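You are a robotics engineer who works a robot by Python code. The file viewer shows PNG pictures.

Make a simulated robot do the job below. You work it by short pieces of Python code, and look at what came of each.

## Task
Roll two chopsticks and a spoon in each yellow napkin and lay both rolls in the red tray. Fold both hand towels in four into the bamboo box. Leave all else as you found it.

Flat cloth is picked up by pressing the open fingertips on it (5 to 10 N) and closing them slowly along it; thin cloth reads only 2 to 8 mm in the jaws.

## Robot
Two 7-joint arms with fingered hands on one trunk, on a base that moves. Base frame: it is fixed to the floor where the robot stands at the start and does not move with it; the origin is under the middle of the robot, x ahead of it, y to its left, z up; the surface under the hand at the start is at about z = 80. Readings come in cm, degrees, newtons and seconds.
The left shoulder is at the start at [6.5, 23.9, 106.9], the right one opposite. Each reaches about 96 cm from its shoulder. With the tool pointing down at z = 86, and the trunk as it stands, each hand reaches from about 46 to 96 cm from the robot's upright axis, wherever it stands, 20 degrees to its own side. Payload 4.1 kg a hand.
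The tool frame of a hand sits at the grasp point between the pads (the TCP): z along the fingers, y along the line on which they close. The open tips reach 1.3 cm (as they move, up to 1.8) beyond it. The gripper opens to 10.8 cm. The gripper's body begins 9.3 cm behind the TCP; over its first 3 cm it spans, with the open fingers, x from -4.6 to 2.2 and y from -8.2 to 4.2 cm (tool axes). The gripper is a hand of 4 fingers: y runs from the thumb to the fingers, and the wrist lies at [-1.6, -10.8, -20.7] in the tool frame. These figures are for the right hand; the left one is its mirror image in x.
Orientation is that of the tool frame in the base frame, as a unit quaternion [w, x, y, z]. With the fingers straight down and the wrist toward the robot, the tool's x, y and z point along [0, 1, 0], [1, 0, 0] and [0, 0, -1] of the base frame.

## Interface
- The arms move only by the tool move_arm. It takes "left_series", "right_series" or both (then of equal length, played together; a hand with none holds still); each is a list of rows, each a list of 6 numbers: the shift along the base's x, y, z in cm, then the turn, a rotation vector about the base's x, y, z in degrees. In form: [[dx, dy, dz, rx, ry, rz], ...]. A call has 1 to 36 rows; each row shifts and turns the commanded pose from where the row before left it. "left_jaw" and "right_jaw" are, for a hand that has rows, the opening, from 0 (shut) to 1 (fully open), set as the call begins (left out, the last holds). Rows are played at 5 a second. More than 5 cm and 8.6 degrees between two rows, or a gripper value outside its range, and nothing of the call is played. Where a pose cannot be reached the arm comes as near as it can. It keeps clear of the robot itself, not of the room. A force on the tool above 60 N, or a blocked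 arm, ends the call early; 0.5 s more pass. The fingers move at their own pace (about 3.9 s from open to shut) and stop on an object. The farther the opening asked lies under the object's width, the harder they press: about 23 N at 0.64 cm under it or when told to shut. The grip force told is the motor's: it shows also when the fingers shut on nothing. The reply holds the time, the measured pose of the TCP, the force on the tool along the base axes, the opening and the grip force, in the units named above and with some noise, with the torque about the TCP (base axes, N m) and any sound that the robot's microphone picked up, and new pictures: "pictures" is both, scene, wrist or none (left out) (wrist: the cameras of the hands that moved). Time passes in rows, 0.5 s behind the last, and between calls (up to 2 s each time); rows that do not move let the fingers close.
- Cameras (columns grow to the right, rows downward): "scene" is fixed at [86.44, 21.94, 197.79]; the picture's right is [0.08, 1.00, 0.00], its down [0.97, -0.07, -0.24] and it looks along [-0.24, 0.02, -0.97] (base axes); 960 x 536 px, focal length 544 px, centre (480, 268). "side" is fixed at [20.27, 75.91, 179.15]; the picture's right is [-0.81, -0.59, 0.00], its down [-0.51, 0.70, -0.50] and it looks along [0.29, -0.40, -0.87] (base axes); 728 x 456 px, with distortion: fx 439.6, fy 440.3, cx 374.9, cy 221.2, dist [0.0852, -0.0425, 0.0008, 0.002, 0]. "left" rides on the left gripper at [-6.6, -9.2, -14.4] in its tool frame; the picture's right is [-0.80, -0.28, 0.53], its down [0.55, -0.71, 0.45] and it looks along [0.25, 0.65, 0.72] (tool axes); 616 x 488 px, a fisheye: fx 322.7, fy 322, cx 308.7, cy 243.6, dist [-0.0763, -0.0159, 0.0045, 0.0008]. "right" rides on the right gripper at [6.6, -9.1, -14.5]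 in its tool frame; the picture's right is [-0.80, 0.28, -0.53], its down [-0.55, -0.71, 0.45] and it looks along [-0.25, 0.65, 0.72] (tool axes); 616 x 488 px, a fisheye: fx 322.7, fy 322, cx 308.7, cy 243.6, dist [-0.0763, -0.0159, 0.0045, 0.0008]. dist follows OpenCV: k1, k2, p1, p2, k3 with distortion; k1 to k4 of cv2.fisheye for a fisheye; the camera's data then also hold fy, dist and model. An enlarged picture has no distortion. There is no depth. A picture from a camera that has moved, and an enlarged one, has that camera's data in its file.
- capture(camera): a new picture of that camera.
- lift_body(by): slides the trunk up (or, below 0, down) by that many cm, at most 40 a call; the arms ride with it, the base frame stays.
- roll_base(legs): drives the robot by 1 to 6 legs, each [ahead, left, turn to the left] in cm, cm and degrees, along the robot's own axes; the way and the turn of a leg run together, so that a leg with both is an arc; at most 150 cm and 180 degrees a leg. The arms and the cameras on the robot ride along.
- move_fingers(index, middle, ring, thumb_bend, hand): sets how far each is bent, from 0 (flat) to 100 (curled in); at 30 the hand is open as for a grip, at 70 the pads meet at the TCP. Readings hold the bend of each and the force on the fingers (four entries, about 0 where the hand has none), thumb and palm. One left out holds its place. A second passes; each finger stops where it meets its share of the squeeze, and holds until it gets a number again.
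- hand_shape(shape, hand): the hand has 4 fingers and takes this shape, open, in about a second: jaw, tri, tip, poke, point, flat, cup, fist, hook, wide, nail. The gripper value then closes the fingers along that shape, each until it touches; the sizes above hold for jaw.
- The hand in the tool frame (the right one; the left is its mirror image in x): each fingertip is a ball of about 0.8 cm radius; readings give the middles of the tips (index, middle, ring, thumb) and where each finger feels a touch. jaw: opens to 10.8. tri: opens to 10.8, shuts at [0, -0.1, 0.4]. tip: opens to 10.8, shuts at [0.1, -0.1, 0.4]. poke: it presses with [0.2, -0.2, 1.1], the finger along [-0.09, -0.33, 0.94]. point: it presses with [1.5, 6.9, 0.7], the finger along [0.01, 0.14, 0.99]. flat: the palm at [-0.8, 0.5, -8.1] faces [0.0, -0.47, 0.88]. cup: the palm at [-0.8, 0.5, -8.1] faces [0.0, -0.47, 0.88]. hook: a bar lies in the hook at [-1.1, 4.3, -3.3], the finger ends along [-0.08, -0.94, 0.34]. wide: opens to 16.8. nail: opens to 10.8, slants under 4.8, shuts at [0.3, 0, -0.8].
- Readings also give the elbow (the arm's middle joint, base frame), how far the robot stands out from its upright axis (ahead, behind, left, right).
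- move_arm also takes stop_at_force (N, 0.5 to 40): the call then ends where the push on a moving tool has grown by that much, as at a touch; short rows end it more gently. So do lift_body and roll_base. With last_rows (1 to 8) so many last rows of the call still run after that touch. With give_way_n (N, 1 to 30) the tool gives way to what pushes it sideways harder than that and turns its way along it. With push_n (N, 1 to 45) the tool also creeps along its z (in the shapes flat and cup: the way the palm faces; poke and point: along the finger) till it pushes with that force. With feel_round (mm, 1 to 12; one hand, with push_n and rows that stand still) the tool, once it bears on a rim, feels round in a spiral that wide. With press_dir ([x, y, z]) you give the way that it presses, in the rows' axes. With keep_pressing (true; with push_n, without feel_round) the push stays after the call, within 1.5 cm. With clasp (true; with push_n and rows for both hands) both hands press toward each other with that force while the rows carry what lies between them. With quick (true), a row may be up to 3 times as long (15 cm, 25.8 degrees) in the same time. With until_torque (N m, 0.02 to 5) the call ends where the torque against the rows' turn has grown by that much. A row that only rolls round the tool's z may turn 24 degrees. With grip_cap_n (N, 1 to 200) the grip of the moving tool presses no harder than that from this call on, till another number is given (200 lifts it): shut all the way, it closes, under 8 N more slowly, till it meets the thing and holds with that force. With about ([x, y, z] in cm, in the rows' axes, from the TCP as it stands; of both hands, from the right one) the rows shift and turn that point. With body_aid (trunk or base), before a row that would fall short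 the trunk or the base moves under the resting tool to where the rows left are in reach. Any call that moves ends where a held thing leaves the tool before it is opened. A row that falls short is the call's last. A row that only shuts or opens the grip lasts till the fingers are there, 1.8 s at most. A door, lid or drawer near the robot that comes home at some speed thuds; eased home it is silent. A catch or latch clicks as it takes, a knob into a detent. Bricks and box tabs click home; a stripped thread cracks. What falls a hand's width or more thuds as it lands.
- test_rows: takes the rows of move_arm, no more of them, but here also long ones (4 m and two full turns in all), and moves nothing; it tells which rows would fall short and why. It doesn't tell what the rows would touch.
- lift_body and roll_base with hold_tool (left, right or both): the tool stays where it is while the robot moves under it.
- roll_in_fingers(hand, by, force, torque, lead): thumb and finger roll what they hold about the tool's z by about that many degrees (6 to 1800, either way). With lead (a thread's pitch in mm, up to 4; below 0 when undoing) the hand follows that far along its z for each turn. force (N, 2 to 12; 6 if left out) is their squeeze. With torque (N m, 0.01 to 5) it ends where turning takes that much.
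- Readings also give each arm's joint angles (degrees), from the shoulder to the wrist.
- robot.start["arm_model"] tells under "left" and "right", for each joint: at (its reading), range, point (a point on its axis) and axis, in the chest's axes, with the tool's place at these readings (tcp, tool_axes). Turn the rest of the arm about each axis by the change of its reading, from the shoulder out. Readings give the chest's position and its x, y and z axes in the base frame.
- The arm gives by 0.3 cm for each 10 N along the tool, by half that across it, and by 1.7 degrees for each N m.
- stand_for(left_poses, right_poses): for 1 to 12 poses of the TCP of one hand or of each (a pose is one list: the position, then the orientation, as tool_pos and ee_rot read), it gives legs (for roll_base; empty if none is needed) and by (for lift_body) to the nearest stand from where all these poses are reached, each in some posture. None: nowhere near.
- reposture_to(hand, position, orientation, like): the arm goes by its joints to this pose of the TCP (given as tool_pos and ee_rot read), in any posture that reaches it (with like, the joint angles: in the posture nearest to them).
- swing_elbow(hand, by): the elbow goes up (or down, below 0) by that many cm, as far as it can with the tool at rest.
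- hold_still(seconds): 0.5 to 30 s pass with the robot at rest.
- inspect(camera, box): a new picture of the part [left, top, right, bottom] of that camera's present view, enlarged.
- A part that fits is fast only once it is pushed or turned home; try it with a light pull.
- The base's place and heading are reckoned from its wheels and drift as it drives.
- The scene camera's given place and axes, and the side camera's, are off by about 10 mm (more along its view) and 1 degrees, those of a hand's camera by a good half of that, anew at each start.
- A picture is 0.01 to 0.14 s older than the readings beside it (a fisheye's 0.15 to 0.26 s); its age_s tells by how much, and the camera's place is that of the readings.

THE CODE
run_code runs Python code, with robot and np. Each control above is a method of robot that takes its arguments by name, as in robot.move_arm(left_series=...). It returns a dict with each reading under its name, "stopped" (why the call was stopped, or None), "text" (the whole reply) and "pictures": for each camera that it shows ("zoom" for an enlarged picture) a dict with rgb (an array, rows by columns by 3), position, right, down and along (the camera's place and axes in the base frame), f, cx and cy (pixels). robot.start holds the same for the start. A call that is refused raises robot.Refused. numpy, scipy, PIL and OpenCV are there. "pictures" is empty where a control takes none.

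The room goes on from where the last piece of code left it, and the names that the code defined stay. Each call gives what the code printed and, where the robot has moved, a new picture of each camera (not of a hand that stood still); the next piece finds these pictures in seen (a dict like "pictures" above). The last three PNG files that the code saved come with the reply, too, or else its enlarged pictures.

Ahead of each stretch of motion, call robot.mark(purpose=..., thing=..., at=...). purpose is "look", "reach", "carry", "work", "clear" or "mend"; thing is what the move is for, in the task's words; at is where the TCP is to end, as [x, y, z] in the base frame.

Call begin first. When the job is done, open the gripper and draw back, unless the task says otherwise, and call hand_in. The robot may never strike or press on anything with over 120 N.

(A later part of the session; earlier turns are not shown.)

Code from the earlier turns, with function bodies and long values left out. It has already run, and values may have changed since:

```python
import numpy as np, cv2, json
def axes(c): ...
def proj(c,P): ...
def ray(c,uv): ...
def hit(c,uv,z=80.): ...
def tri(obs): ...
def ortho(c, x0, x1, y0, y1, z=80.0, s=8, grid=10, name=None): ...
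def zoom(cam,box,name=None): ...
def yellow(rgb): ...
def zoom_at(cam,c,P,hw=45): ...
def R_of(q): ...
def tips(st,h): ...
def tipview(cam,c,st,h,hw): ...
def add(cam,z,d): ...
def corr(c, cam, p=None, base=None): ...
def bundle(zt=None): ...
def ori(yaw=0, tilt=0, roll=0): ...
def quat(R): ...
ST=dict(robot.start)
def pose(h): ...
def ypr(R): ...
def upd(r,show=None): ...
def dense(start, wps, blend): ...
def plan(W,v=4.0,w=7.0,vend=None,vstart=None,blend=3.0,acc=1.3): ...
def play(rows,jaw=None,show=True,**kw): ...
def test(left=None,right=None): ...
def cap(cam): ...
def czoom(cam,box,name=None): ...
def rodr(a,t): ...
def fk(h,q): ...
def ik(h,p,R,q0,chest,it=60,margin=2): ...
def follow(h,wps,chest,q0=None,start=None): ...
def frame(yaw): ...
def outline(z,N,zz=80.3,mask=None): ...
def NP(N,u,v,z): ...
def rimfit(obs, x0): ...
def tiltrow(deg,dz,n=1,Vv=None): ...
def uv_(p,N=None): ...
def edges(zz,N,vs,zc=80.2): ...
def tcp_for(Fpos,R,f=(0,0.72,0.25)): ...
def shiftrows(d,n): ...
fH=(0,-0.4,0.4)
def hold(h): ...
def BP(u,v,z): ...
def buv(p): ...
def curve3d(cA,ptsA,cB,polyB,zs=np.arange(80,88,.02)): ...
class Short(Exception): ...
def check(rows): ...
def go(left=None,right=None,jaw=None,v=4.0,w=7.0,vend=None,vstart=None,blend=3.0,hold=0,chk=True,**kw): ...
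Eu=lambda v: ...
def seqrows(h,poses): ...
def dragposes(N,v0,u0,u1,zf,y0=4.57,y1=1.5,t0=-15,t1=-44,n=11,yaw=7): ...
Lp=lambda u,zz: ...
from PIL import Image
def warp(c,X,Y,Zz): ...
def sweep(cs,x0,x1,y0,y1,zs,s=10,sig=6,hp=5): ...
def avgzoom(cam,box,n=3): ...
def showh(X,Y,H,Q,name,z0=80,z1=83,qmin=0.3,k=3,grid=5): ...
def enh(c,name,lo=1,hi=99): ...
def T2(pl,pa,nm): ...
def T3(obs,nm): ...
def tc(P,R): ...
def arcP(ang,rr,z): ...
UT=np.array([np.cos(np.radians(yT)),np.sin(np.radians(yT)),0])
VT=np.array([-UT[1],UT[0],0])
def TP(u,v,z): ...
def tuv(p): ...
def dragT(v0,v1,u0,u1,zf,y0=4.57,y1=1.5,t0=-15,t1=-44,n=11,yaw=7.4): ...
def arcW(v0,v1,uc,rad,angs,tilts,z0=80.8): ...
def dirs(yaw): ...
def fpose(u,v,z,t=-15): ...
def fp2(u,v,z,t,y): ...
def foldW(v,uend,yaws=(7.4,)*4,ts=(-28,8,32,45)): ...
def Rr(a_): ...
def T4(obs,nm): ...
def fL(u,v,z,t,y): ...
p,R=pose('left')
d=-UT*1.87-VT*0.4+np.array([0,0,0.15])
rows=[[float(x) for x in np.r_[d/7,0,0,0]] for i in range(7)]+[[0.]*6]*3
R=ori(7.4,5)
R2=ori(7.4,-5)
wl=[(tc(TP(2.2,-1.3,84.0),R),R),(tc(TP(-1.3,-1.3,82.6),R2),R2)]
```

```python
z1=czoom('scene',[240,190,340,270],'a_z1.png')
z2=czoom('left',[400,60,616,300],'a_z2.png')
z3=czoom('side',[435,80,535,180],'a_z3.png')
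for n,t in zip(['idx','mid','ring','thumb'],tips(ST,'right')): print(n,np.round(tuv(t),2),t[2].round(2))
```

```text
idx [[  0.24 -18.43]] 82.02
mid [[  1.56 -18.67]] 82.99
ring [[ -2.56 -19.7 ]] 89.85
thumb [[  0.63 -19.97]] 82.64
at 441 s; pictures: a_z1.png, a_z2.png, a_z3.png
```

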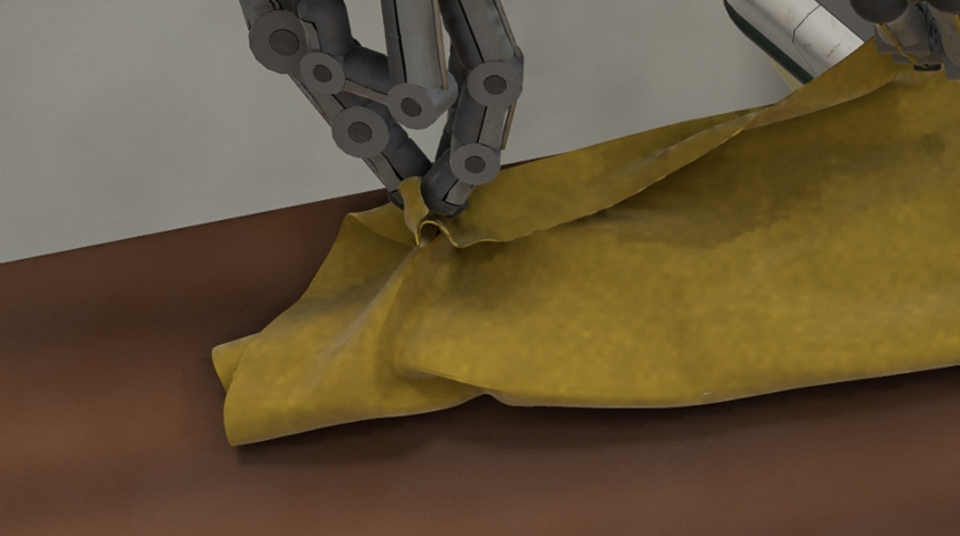

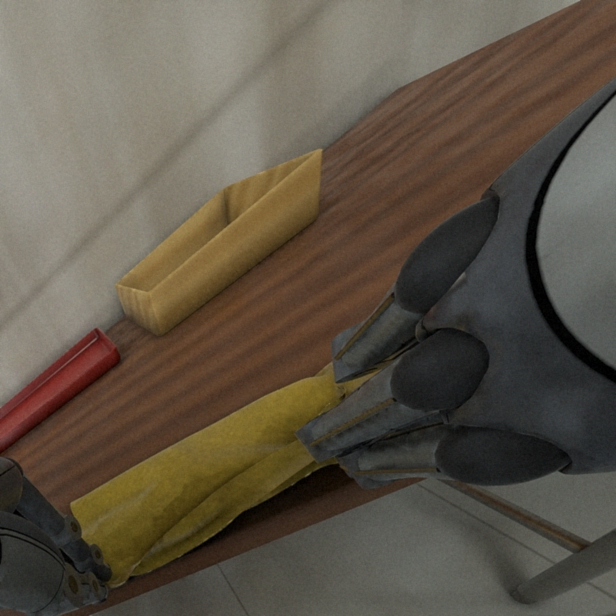

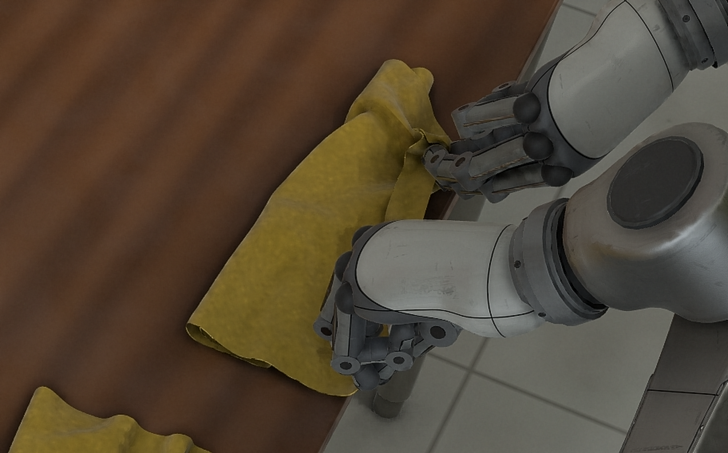

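```python
R=Rr(60)
wr=[(tc(TP(-1.2,-20.0,82.0),R),R)]
robot.mark(purpose='work',thing='yellow napkin (open the hem of the second roll)',at=[float(x) for x in wr[-1][0]])
r=go(right=wr,v=1.0,w=4)
z2=czoom('scene',[230,170,410,270],'a_z2.png')
```

```text
t 442.6 right [41.49, -19.65, 82.24] ypr [ 90.1 -13.  -59.1] F [0.1, -0.7, 2.1] w 0.0 g 11.3 ff [0.0, 0.0, 0.0, 0.1, 0.0, 0.1]
at 443 s; pictures: scene, right, side, a_z2.png
```

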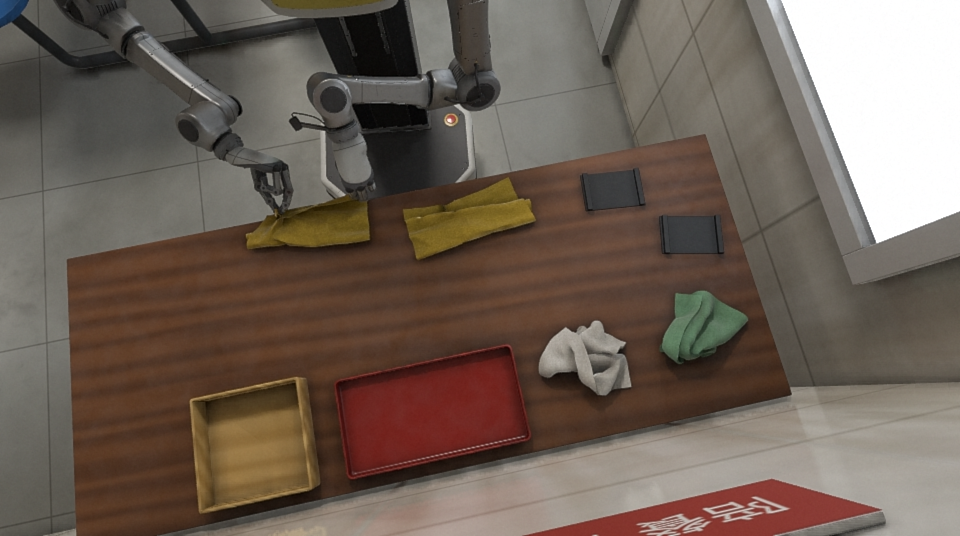

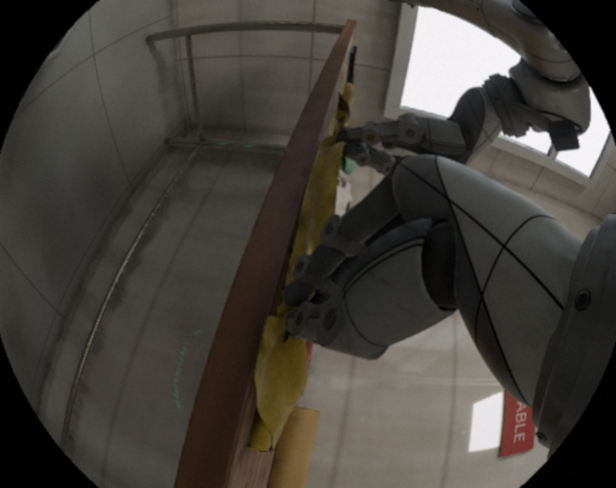

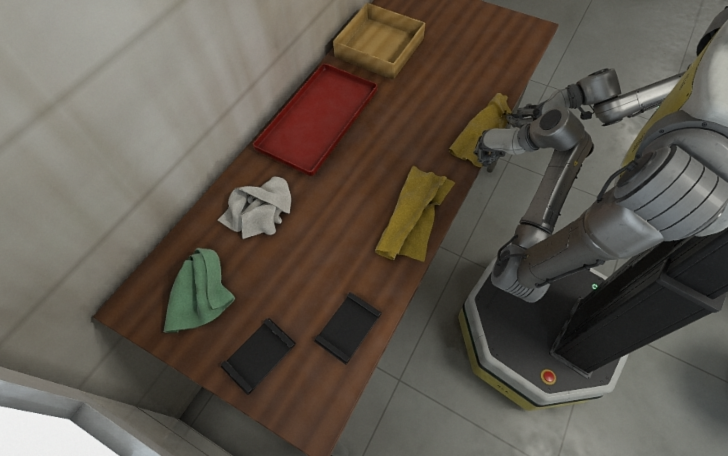

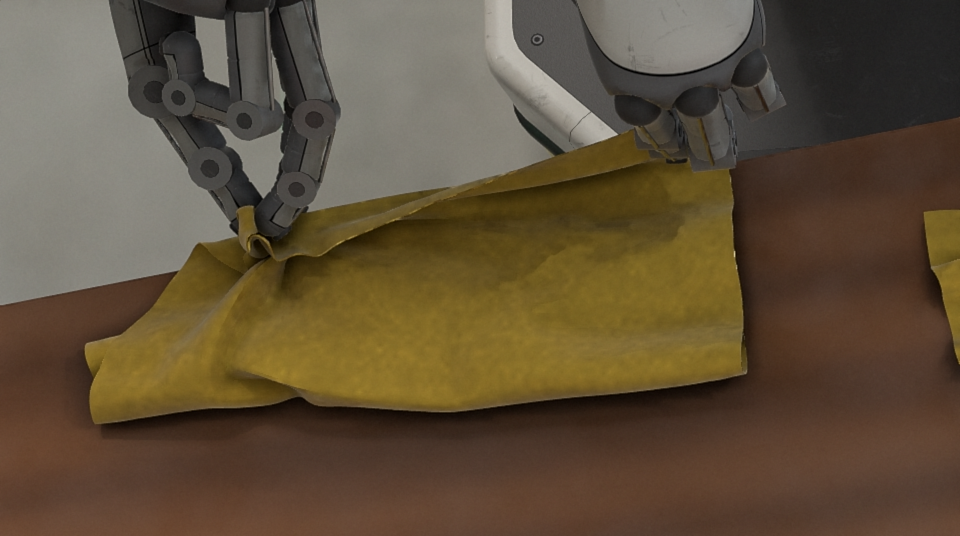

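```python
p,R=pose('right')
R1=Rr(40); R2=ori(7.4,-10)
wr=[(p-UT*0.6-VT*0.5,R),(p-UT*3.5-VT*2+np.array([0,0,2.5]),Rr(55)),(TP(1.0,-26.5,90.0),R2)]
robot.mark(purpose='clear',thing='yellow napkin (second roll)',at=[float(x) for x in wr[-1][0]])
rows=plan({'right':wr},v=2.5,w=7.5,vstart=0.3)
check(rows)
rows['right']=[[0.]*6]*2+rows['right']
r=play(rows,jaw=0.6)
z2=czoom('scene',[230,170,410,270],'a_z2.png')
```

```text
t 447.4 right [44.96, -26.14, 90.04] ypr [ 7.2 -9.8  0.1] F [-2.5, -0.1, 0.4] w 6.38 g 0.0 ff [0.0, 0.0, 0.0, 0.0, 0.1, 0.0]
at 447 s; pictures: scene, right, side, a_z2.png
```

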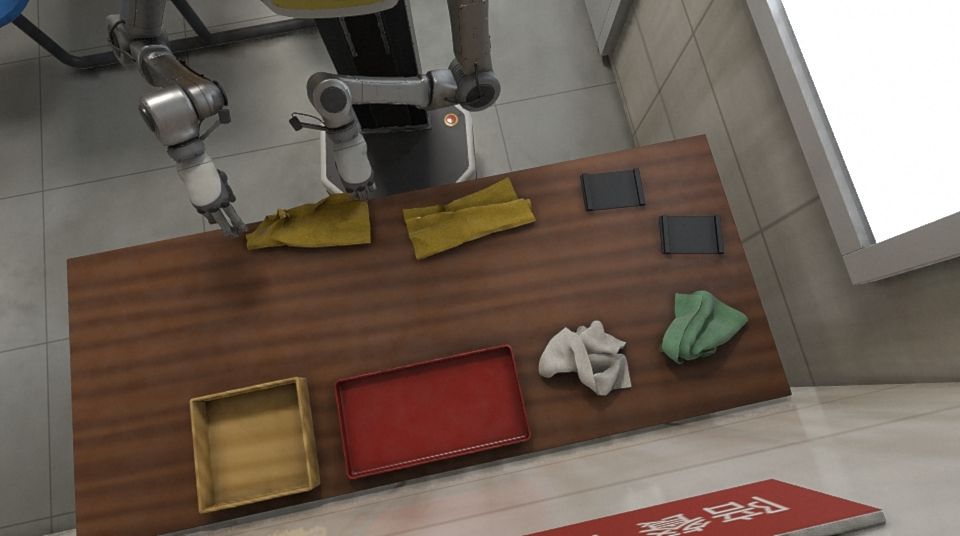

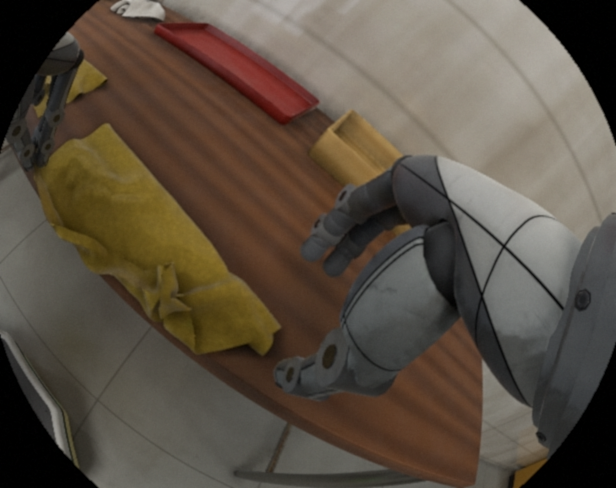

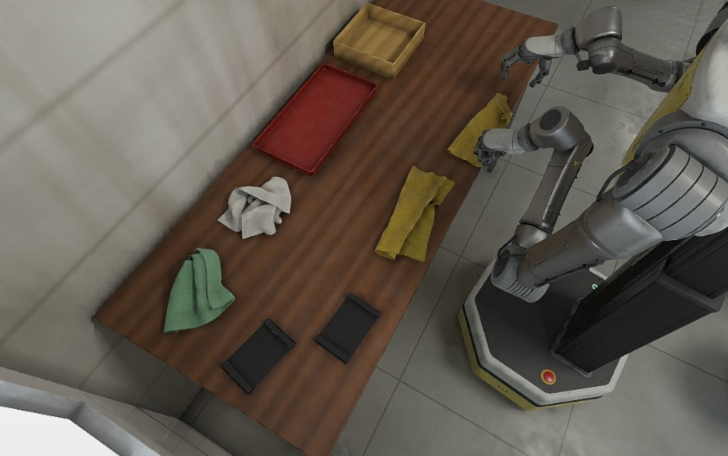

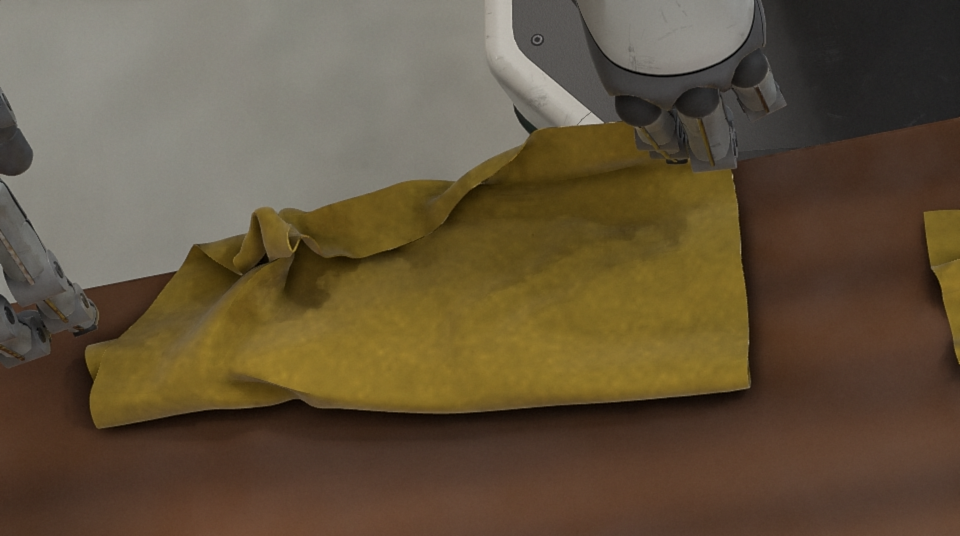

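```python
zR=czoom('right',[110,230,250,370],'a_z1.png')
zS=czoom('scene',[245,195,315,250],'a_z2.png')
zD=czoom('side',[470,85,530,145],'a_z3.png')
```

```text
at 447 s; pictures: a_z1.png, a_z2.png, a_z3.png
```

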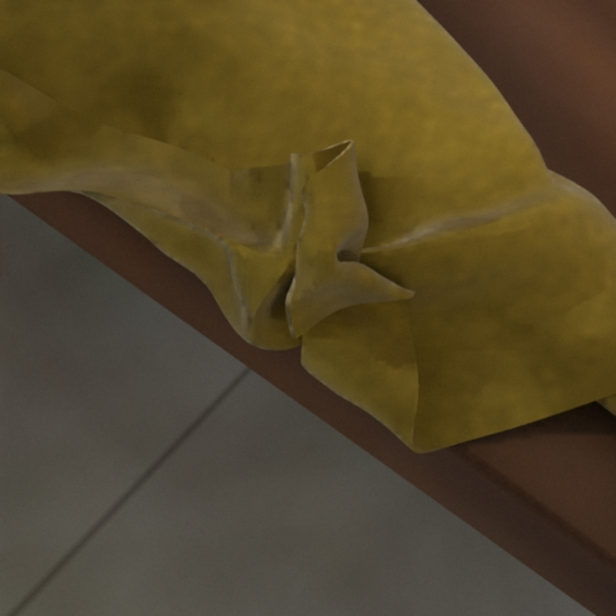

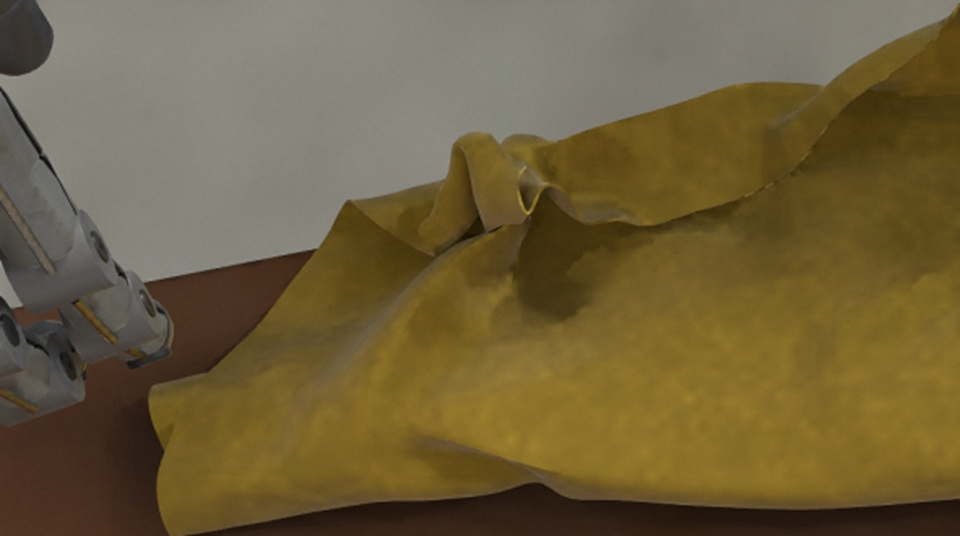

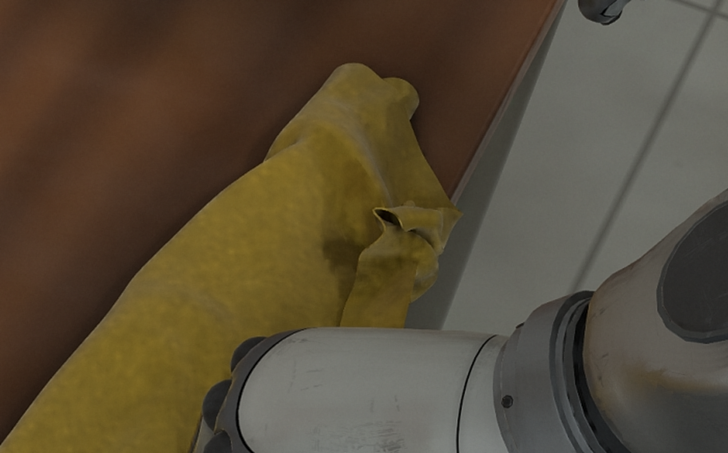

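```python
T4([(zR,(413,293)),(zS,(433,256))],'corner')
T4([(zR,(420,452)),(zS,(348,201)),(zD,(462,214))],'edgefold')
T4([(zR,(352,142)),(zS,(528,215)),(zD,(374,210))],'looptop')
T4([(zR,(295,335)),(zS,(470,135))],'apex')
cR=cap('right'); cS=cap('scene'); cD=cap('side'); cL=cap('left')
im=np.vstack([ortho(cS,36,56,-34,10,z=80.5,s=20,grid=5),ortho(cR,36,56,-34,10,z=80.5,s=20,grid=5)])
Image.fromarray(im).save('a_o.png')
```

```text
corner uv [  1.12 -21.29] z 81.67 [0.05, 0.05]
edgefold uv [ -1.13 -23.56] z 80.4 [0.15, 0.13, 0.03]
looptop uv [  1.56 -18.29] z 84.15 [0.08, 0.07, 0.08]
apex uv [ -1.41 -19.99] z 82.13 [0.09, 0.09]
at 447 s; pictures: a_o.png
```

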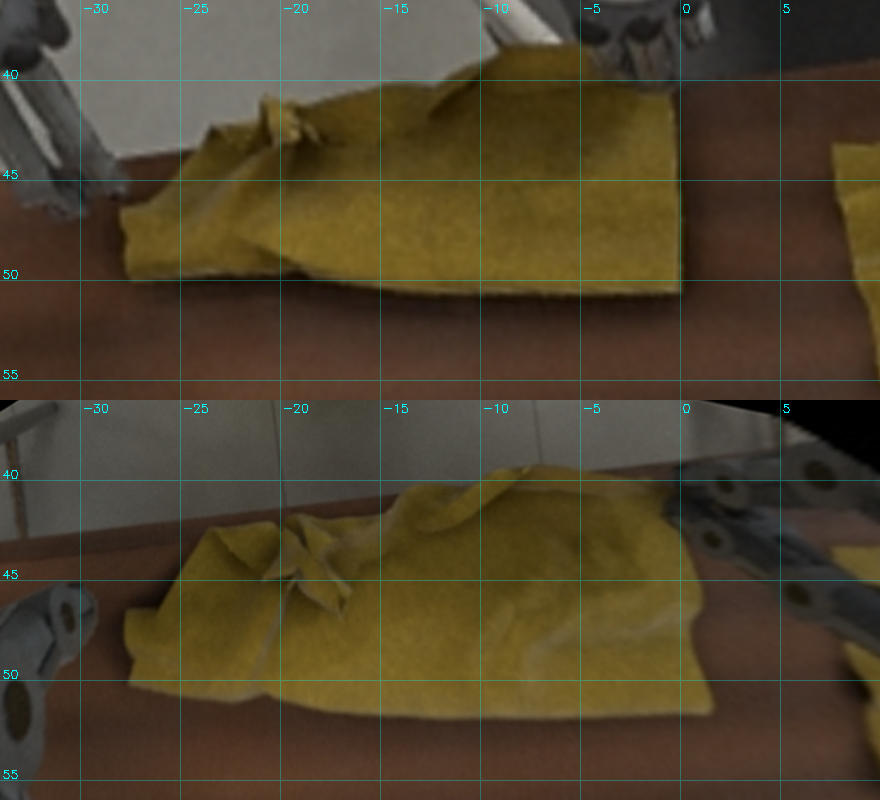

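```python
p,R=pose('left'); pr,Rr_=pose('right')
R2=ori(0,0)
wl=[(p-UT*1.2,R),(p-UT*1.5+np.array([0,0,3.5]),R),(np.array([47.6,-1.9,86.0]),R2)]
wr=[(pr,Rr_),(pr+np.array([1,0.2,-1]),ori(5,-7)),(np.array([48.0,-25.7,86.0]),R2)]
robot.mark(purpose='reach',thing='second roll (both ends)',at=[47.6,-1.9,86.0])
rows=plan({'left':wl,'right':wr},v=2.5,w=6,vstart=0.3,blend=2)
check(rows)
r=play(rows,jaw={'left':0.6,'right':0.5})
cR=cap('right'); cS=cap('scene'); cD=cap('side'); cL=cap('left')
im=np.vstack([ortho(cL,36,56,-34,10,z=80.5,s=20,grid=5),ortho(cR,36,56,-34,10,z=80.5,s=20,grid=5)])
Image.fromarray(im).save('a_o.png')
z2=czoom('scene',[230,170,410,270],'a_z2.png')
```

```text
t 449.3 left [47.66, -1.92, 85.99] ypr [ 0.3 -0.1  0.4] F [0.5, 1.2, 0.4] w 6.38 g 0.1 ff [0.1, 0.1, 0.0, 0.0, 0.0, 0.0]
t 449.3 right [47.99, -25.78, 85.99] ypr [ 0.1  0.2 -0.1] F [-1.4, -0.9, 2.4] w 5.42 g 0.0 ff [0.0, 0.0, 0.1, 0.0, 0.0, 0.1]
at 450 s; pictures: scene, right, left, side, a_o.png, a_z2.png
```

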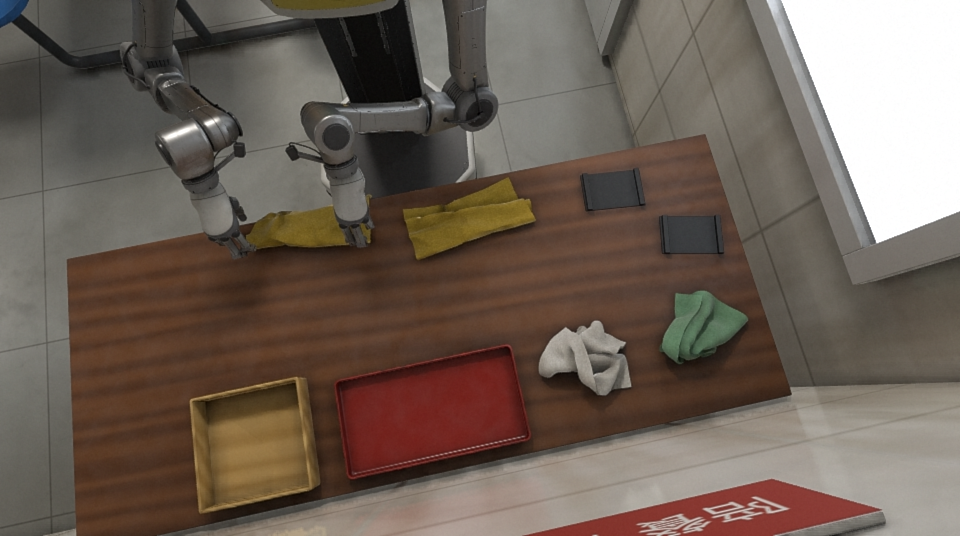

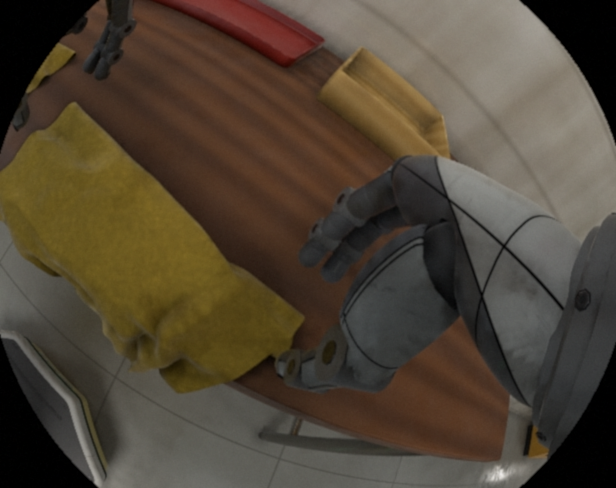

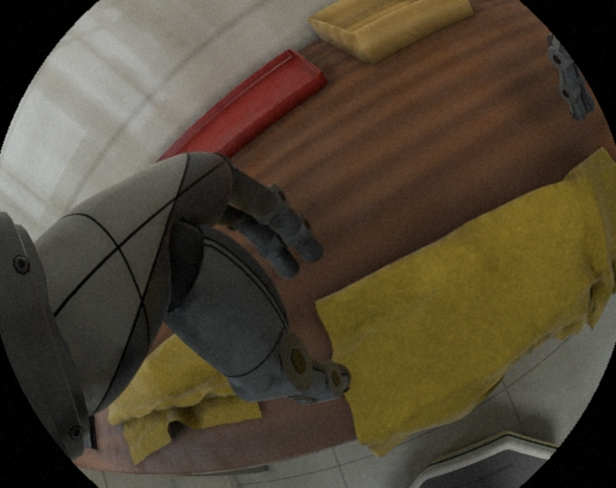

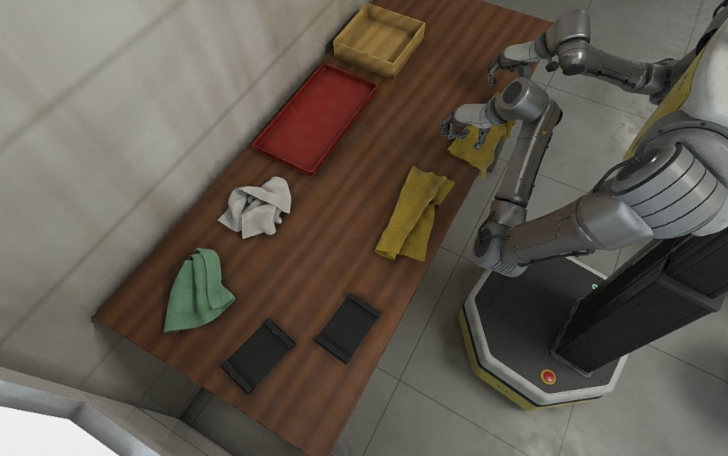

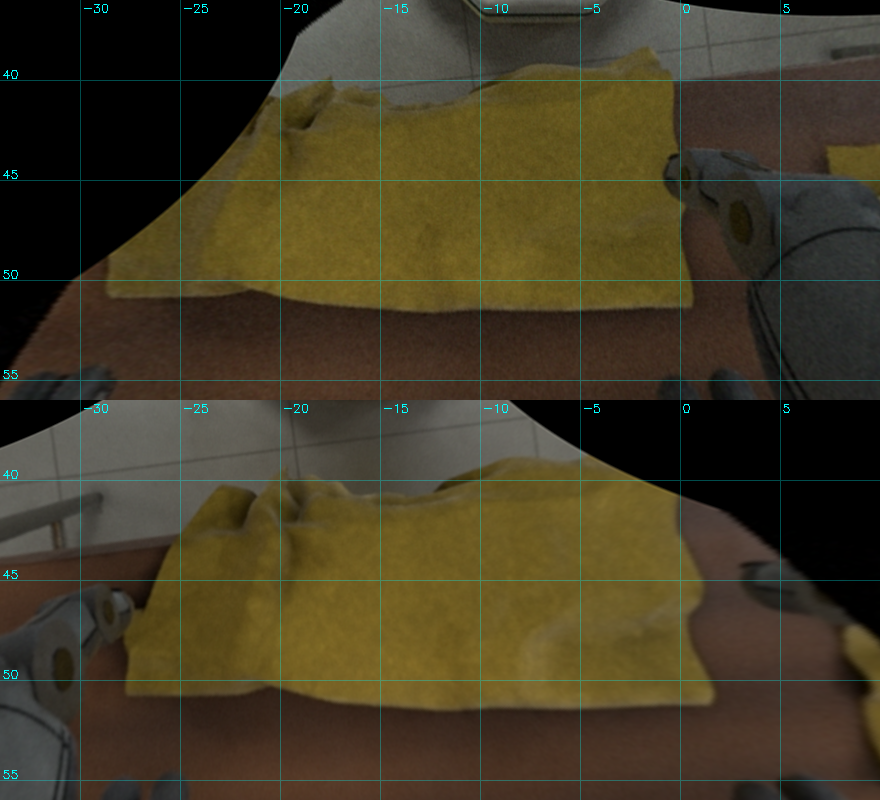

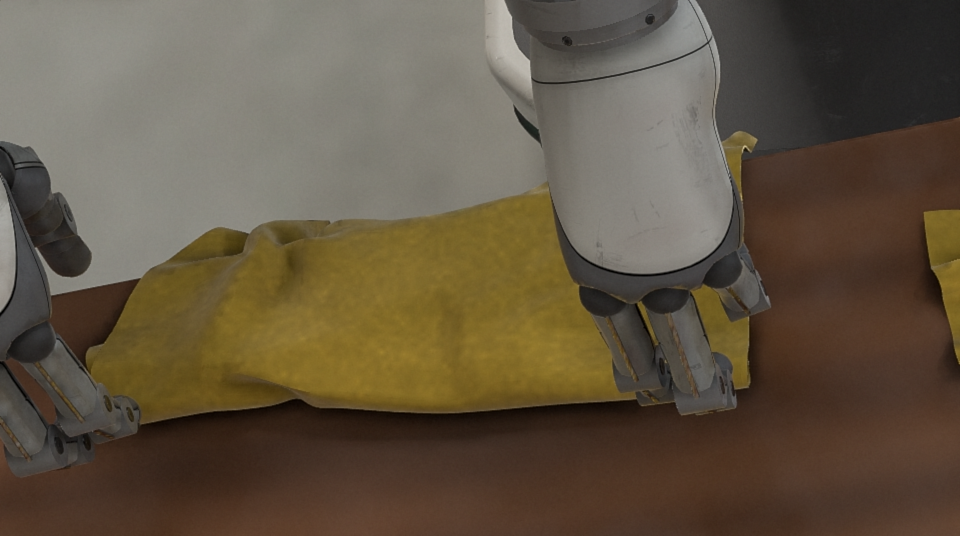

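```python
zR1=czoom('right',[0,80,120,200],'a_z1.png')
zL1=czoom('left',[280,270,420,410],'a_z2.png')
zR2=czoom('right',[200,260,340,400],'a_z3.png')
```

```text
at 450 s; pictures: a_z1.png, a_z2.png, a_z3.png
```

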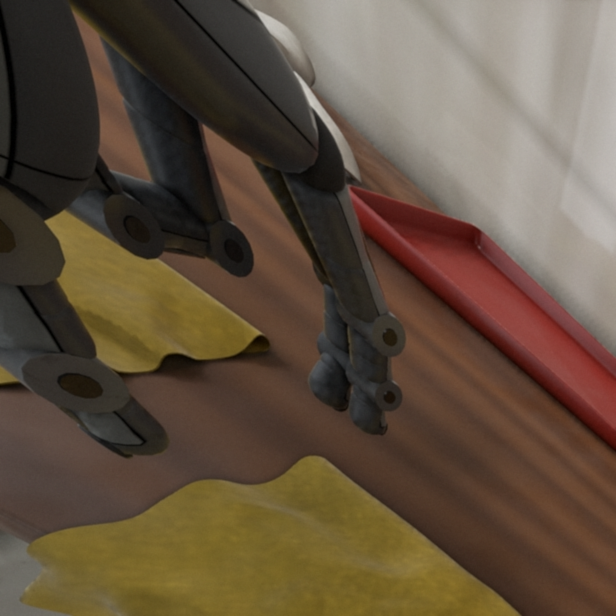

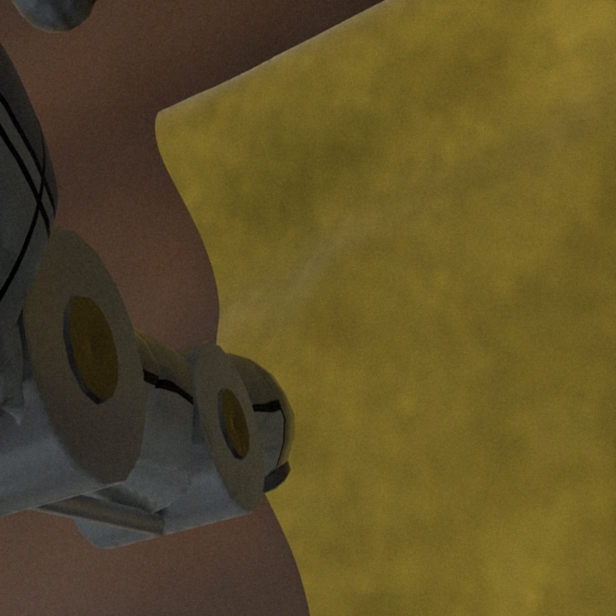

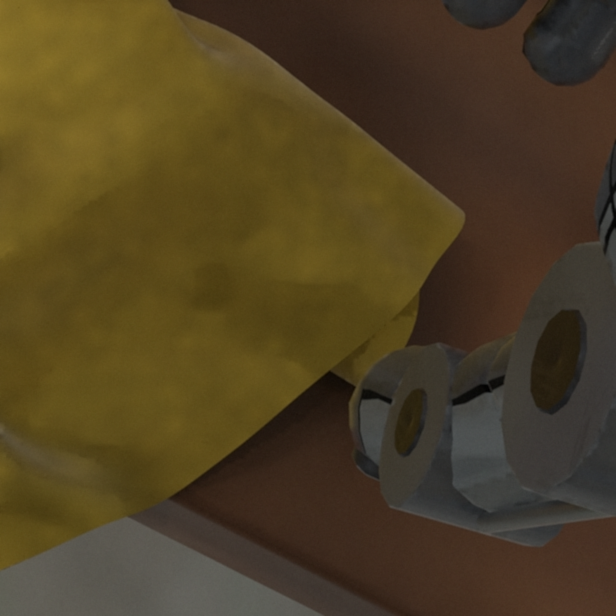

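```python
aL=avgzoom('left',[290,130,616,456],4); aR=avgzoom('right',[0,90,326,416],4)
X,Y,H,Q=sweep([aL,aR],38,54,-30,3,np.arange(79.5,84.6,0.1),s=10,sig=7)
showh(X,Y,H,Q,'a_h.png',80,84,qmin=0.35)
for y in (-26,-24,-22,-18,-14,-10,-6,-3,-1.5):
    j=int((y+30)*10); print(y,' '.join('%4.1f'%(H[i,j]-80) if Q[i,j]>0.35 else '  . ' for i in range(20,140,5)))
print('   ',' '.join('%4.1f'%(38+i/10) for i in range(20,140,5)))
```

```text
-26   .    .    .    .    .    .   1.1  1.1  1.1  1.1  2.6  2.6  2.6   .    .   2.1  2.1  2.0  2.0  1.8  0.4  0.1 -0.0 -0.0
-24   .    .    .   2.1  2.1  2.0  1.9  1.7  1.7  1.4  1.3  1.2   .   2.2  2.3  2.3  2.4  2.4  1.8  1.4  1.0  0.7  0.7  0.5
-22   .   3.8 -0.5 -0.5 -0.5 -0.5   .    .    .    .    .    .   4.3  2.5  2.5  2.6  2.6  2.5  2.1  1.5  1.4  1.4  1.3  1.0
-18   .    .    .    .    .    .    .   1.3  1.4  1.4  1.5  1.6  2.1  2.2  2.3  4.5  4.5  4.5  4.5  4.0  3.7  3.0  2.2  1.3
-14   .    .    .    .    .    .    .   1.4  1.8  1.8  1.9  1.9  2.0  2.2  2.3  4.3  4.1  2.3  2.4  2.2  1.9  0.8  0.3 -0.3
-10   .    .    .    .    .    .   1.4  1.5   .   1.7  1.8  1.9  2.1  2.2  2.3  2.4  2.4  2.5  2.5  2.1  1.6  1.0  0.6  0.3
-6   .    .  -0.5 -0.5   .    .    .    .    .   1.7  1.8  1.8  1.7  1.7  1.6  1.7  1.7  1.7  1.9  1.8  1.4  0.6  0.2 -0.1
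-3 -0.2  0.4  0.5  0.7   .    .    .   1.5  3.4   .    .    .   1.5  1.4  1.3  1.2  1.3  1.5  1.8  1.6  1.2  0.5 -0.0 -0.3
-1.5   .   0.8  0.8  0.8  0.8  0.9  1.0   .    .    .    .    .   1.3  1.2  1.2  1.2  1.3  1.5  1.9  1.9  1.0  0.5  0.1 -0.2
    40.0 40.5 41.0 41.5 42.0 42.5 43.0 43.5 44.0 44.5 45.0 45.5 46.0 46.5 47.0 47.5 48.0 48.5 49.0 49.5 50.0 50.5 51.0 51.5
at 450 s; pictures: a_h.png
```

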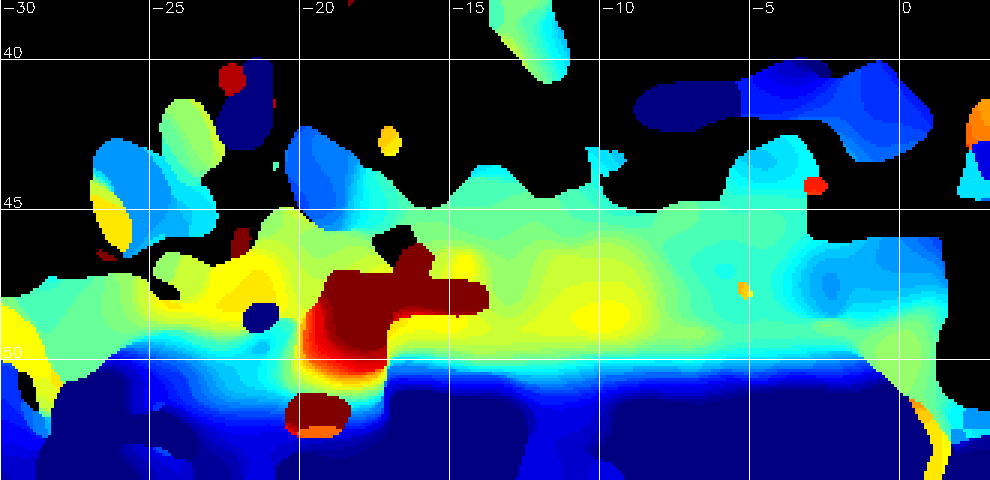

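```python
R2=ori(0,0)
wl=[(np.array([47.8,-2.1,83.5]),R2),(np.array([47.8,-2.1,81.45]),R2)]
wr=[(np.array([48.0,-25.5,83.5]),R2),(np.array([48.0,-25.5,81.45]),R2)]
robot.mark(purpose='reach',thing='second roll (both ends)',at=[47.8,-2.1,81.4])
r=go(left=wl,right=wr,jaw={'left':0.55,'right':0.42},v=1.5,vend=0.4,blend=1)
zL1=czoom('left',[250,210,430,390],'a_z1.png')
zR2=czoom('right',[186,210,366,390],'a_z2.png')
```

```text
t 450.9 left [47.71, -2.0, 81.36] ypr [-0.2 -0.  -0.2] F [2.2, 0.6, -0.5] w 5.89 g 0.1 ff [0.0, 0.0, 0.1, 0.0, 0.0, 0.0]
t 450.9 right [48.01, -25.39, 81.48] ypr [ 0.1  0.2 -0.1] F [-0.7, -2.0, 2.1] w 4.47 g 0.0 ff [0.0, 0.1, 0.0, 0.1, 0.0, 0.0]
at 451 s; pictures: scene, right, left, side, a_z1.png, a_z2.png
```

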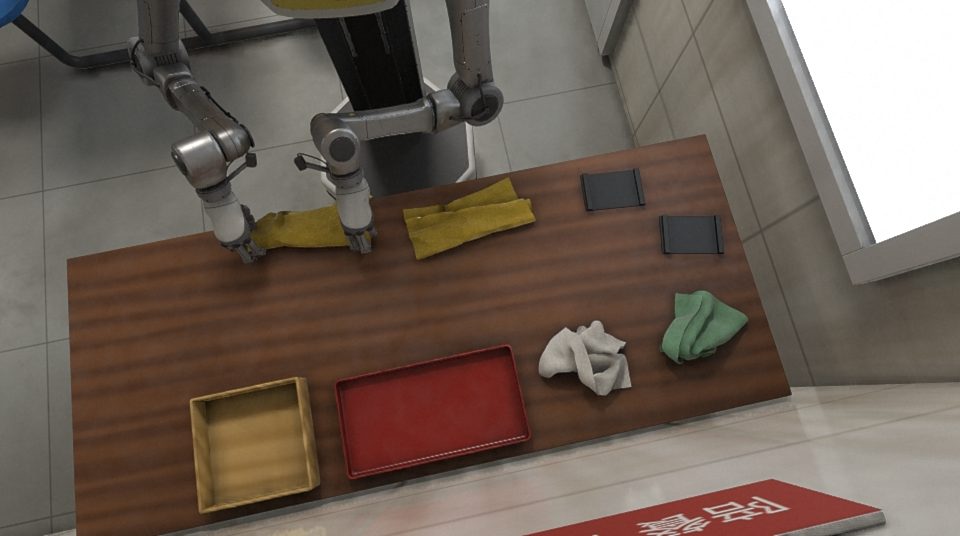

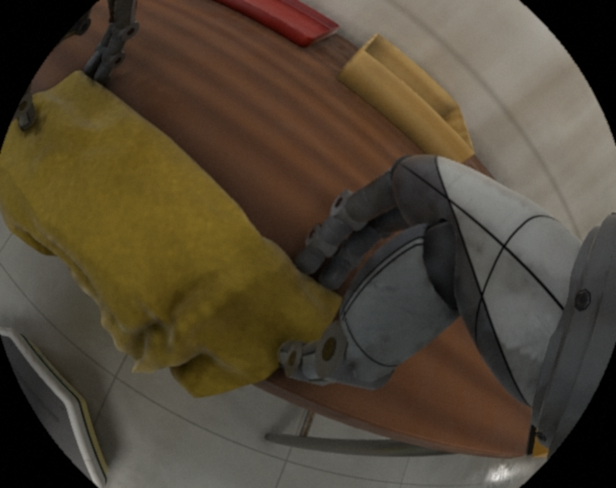

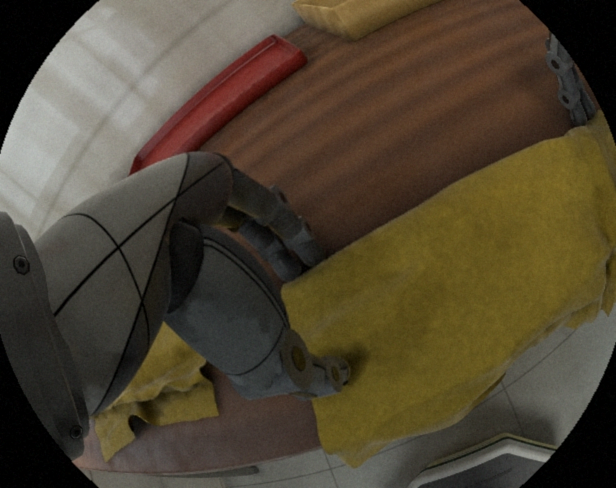

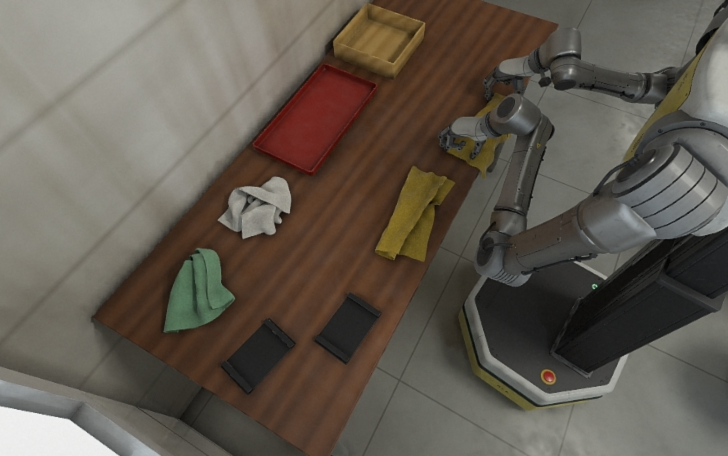

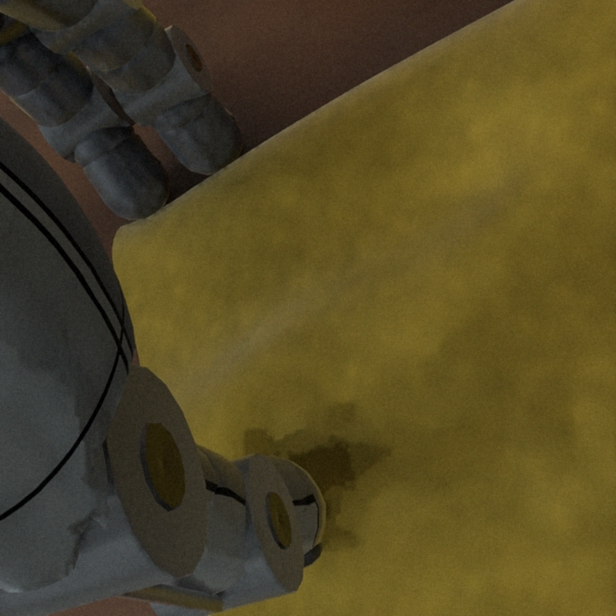

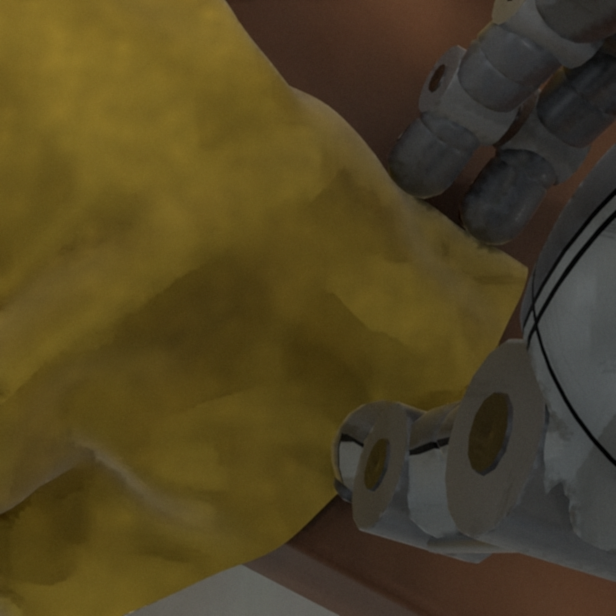

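```python
robot.mark(purpose='reach',thing='second roll (grip both ends)',at=[47.8,-2.1,81.3])
rows={'left':[[0.]*6]*13,'right':[[0.]*6]*13}
r=play(rows,jaw=0.0,push_n=4,grip_cap_n=16)
for h in('left','right'):
    for n,t in zip(['idx','mid','ring','thumb'],tips(ST,h)):
        if n!='ring': print(h,n,np.round(t,2))
zL1=czoom('left',[250,210,430,390],'a_z1.png')
zR2=czoom('right',[186,210,366,390],'a_z2.png')
z2=czoom('scene',[230,170,410,270],'a_z3.png')
```

```text
t 456.6 left [47.77, -2.02, 81.57] ypr [-0.1 -0.  -0.3] F [3.0, 0.6, 4.1] w 0.0 g 4.3 ff [0.1, 0.0, 0.1, 0.0, 4.2, 0.1]
t 456.6 right [47.96, -25.43, 81.45] ypr [ 0.1  0.1 -0.1] F [-1.7, -0.4, 4.0] w 0.0 g 13.9 ff [0.0, 0.0, 0.0, 0.0, 0.5, 0.0]
left idx [48.23 -2.96 81.06]
left mid [47.81 -1.01 81.21]
left thumb [46.22 -2.19 81.06]
right idx [ 48.05 -24.44  81.08]
right mid [ 48.31 -26.47  80.95]
right thumb [ 46.68 -25.55  81.05]
at 457 s; pictures: scene, right, left, side, a_z1.png, a_z2.png, a_z3.png
```

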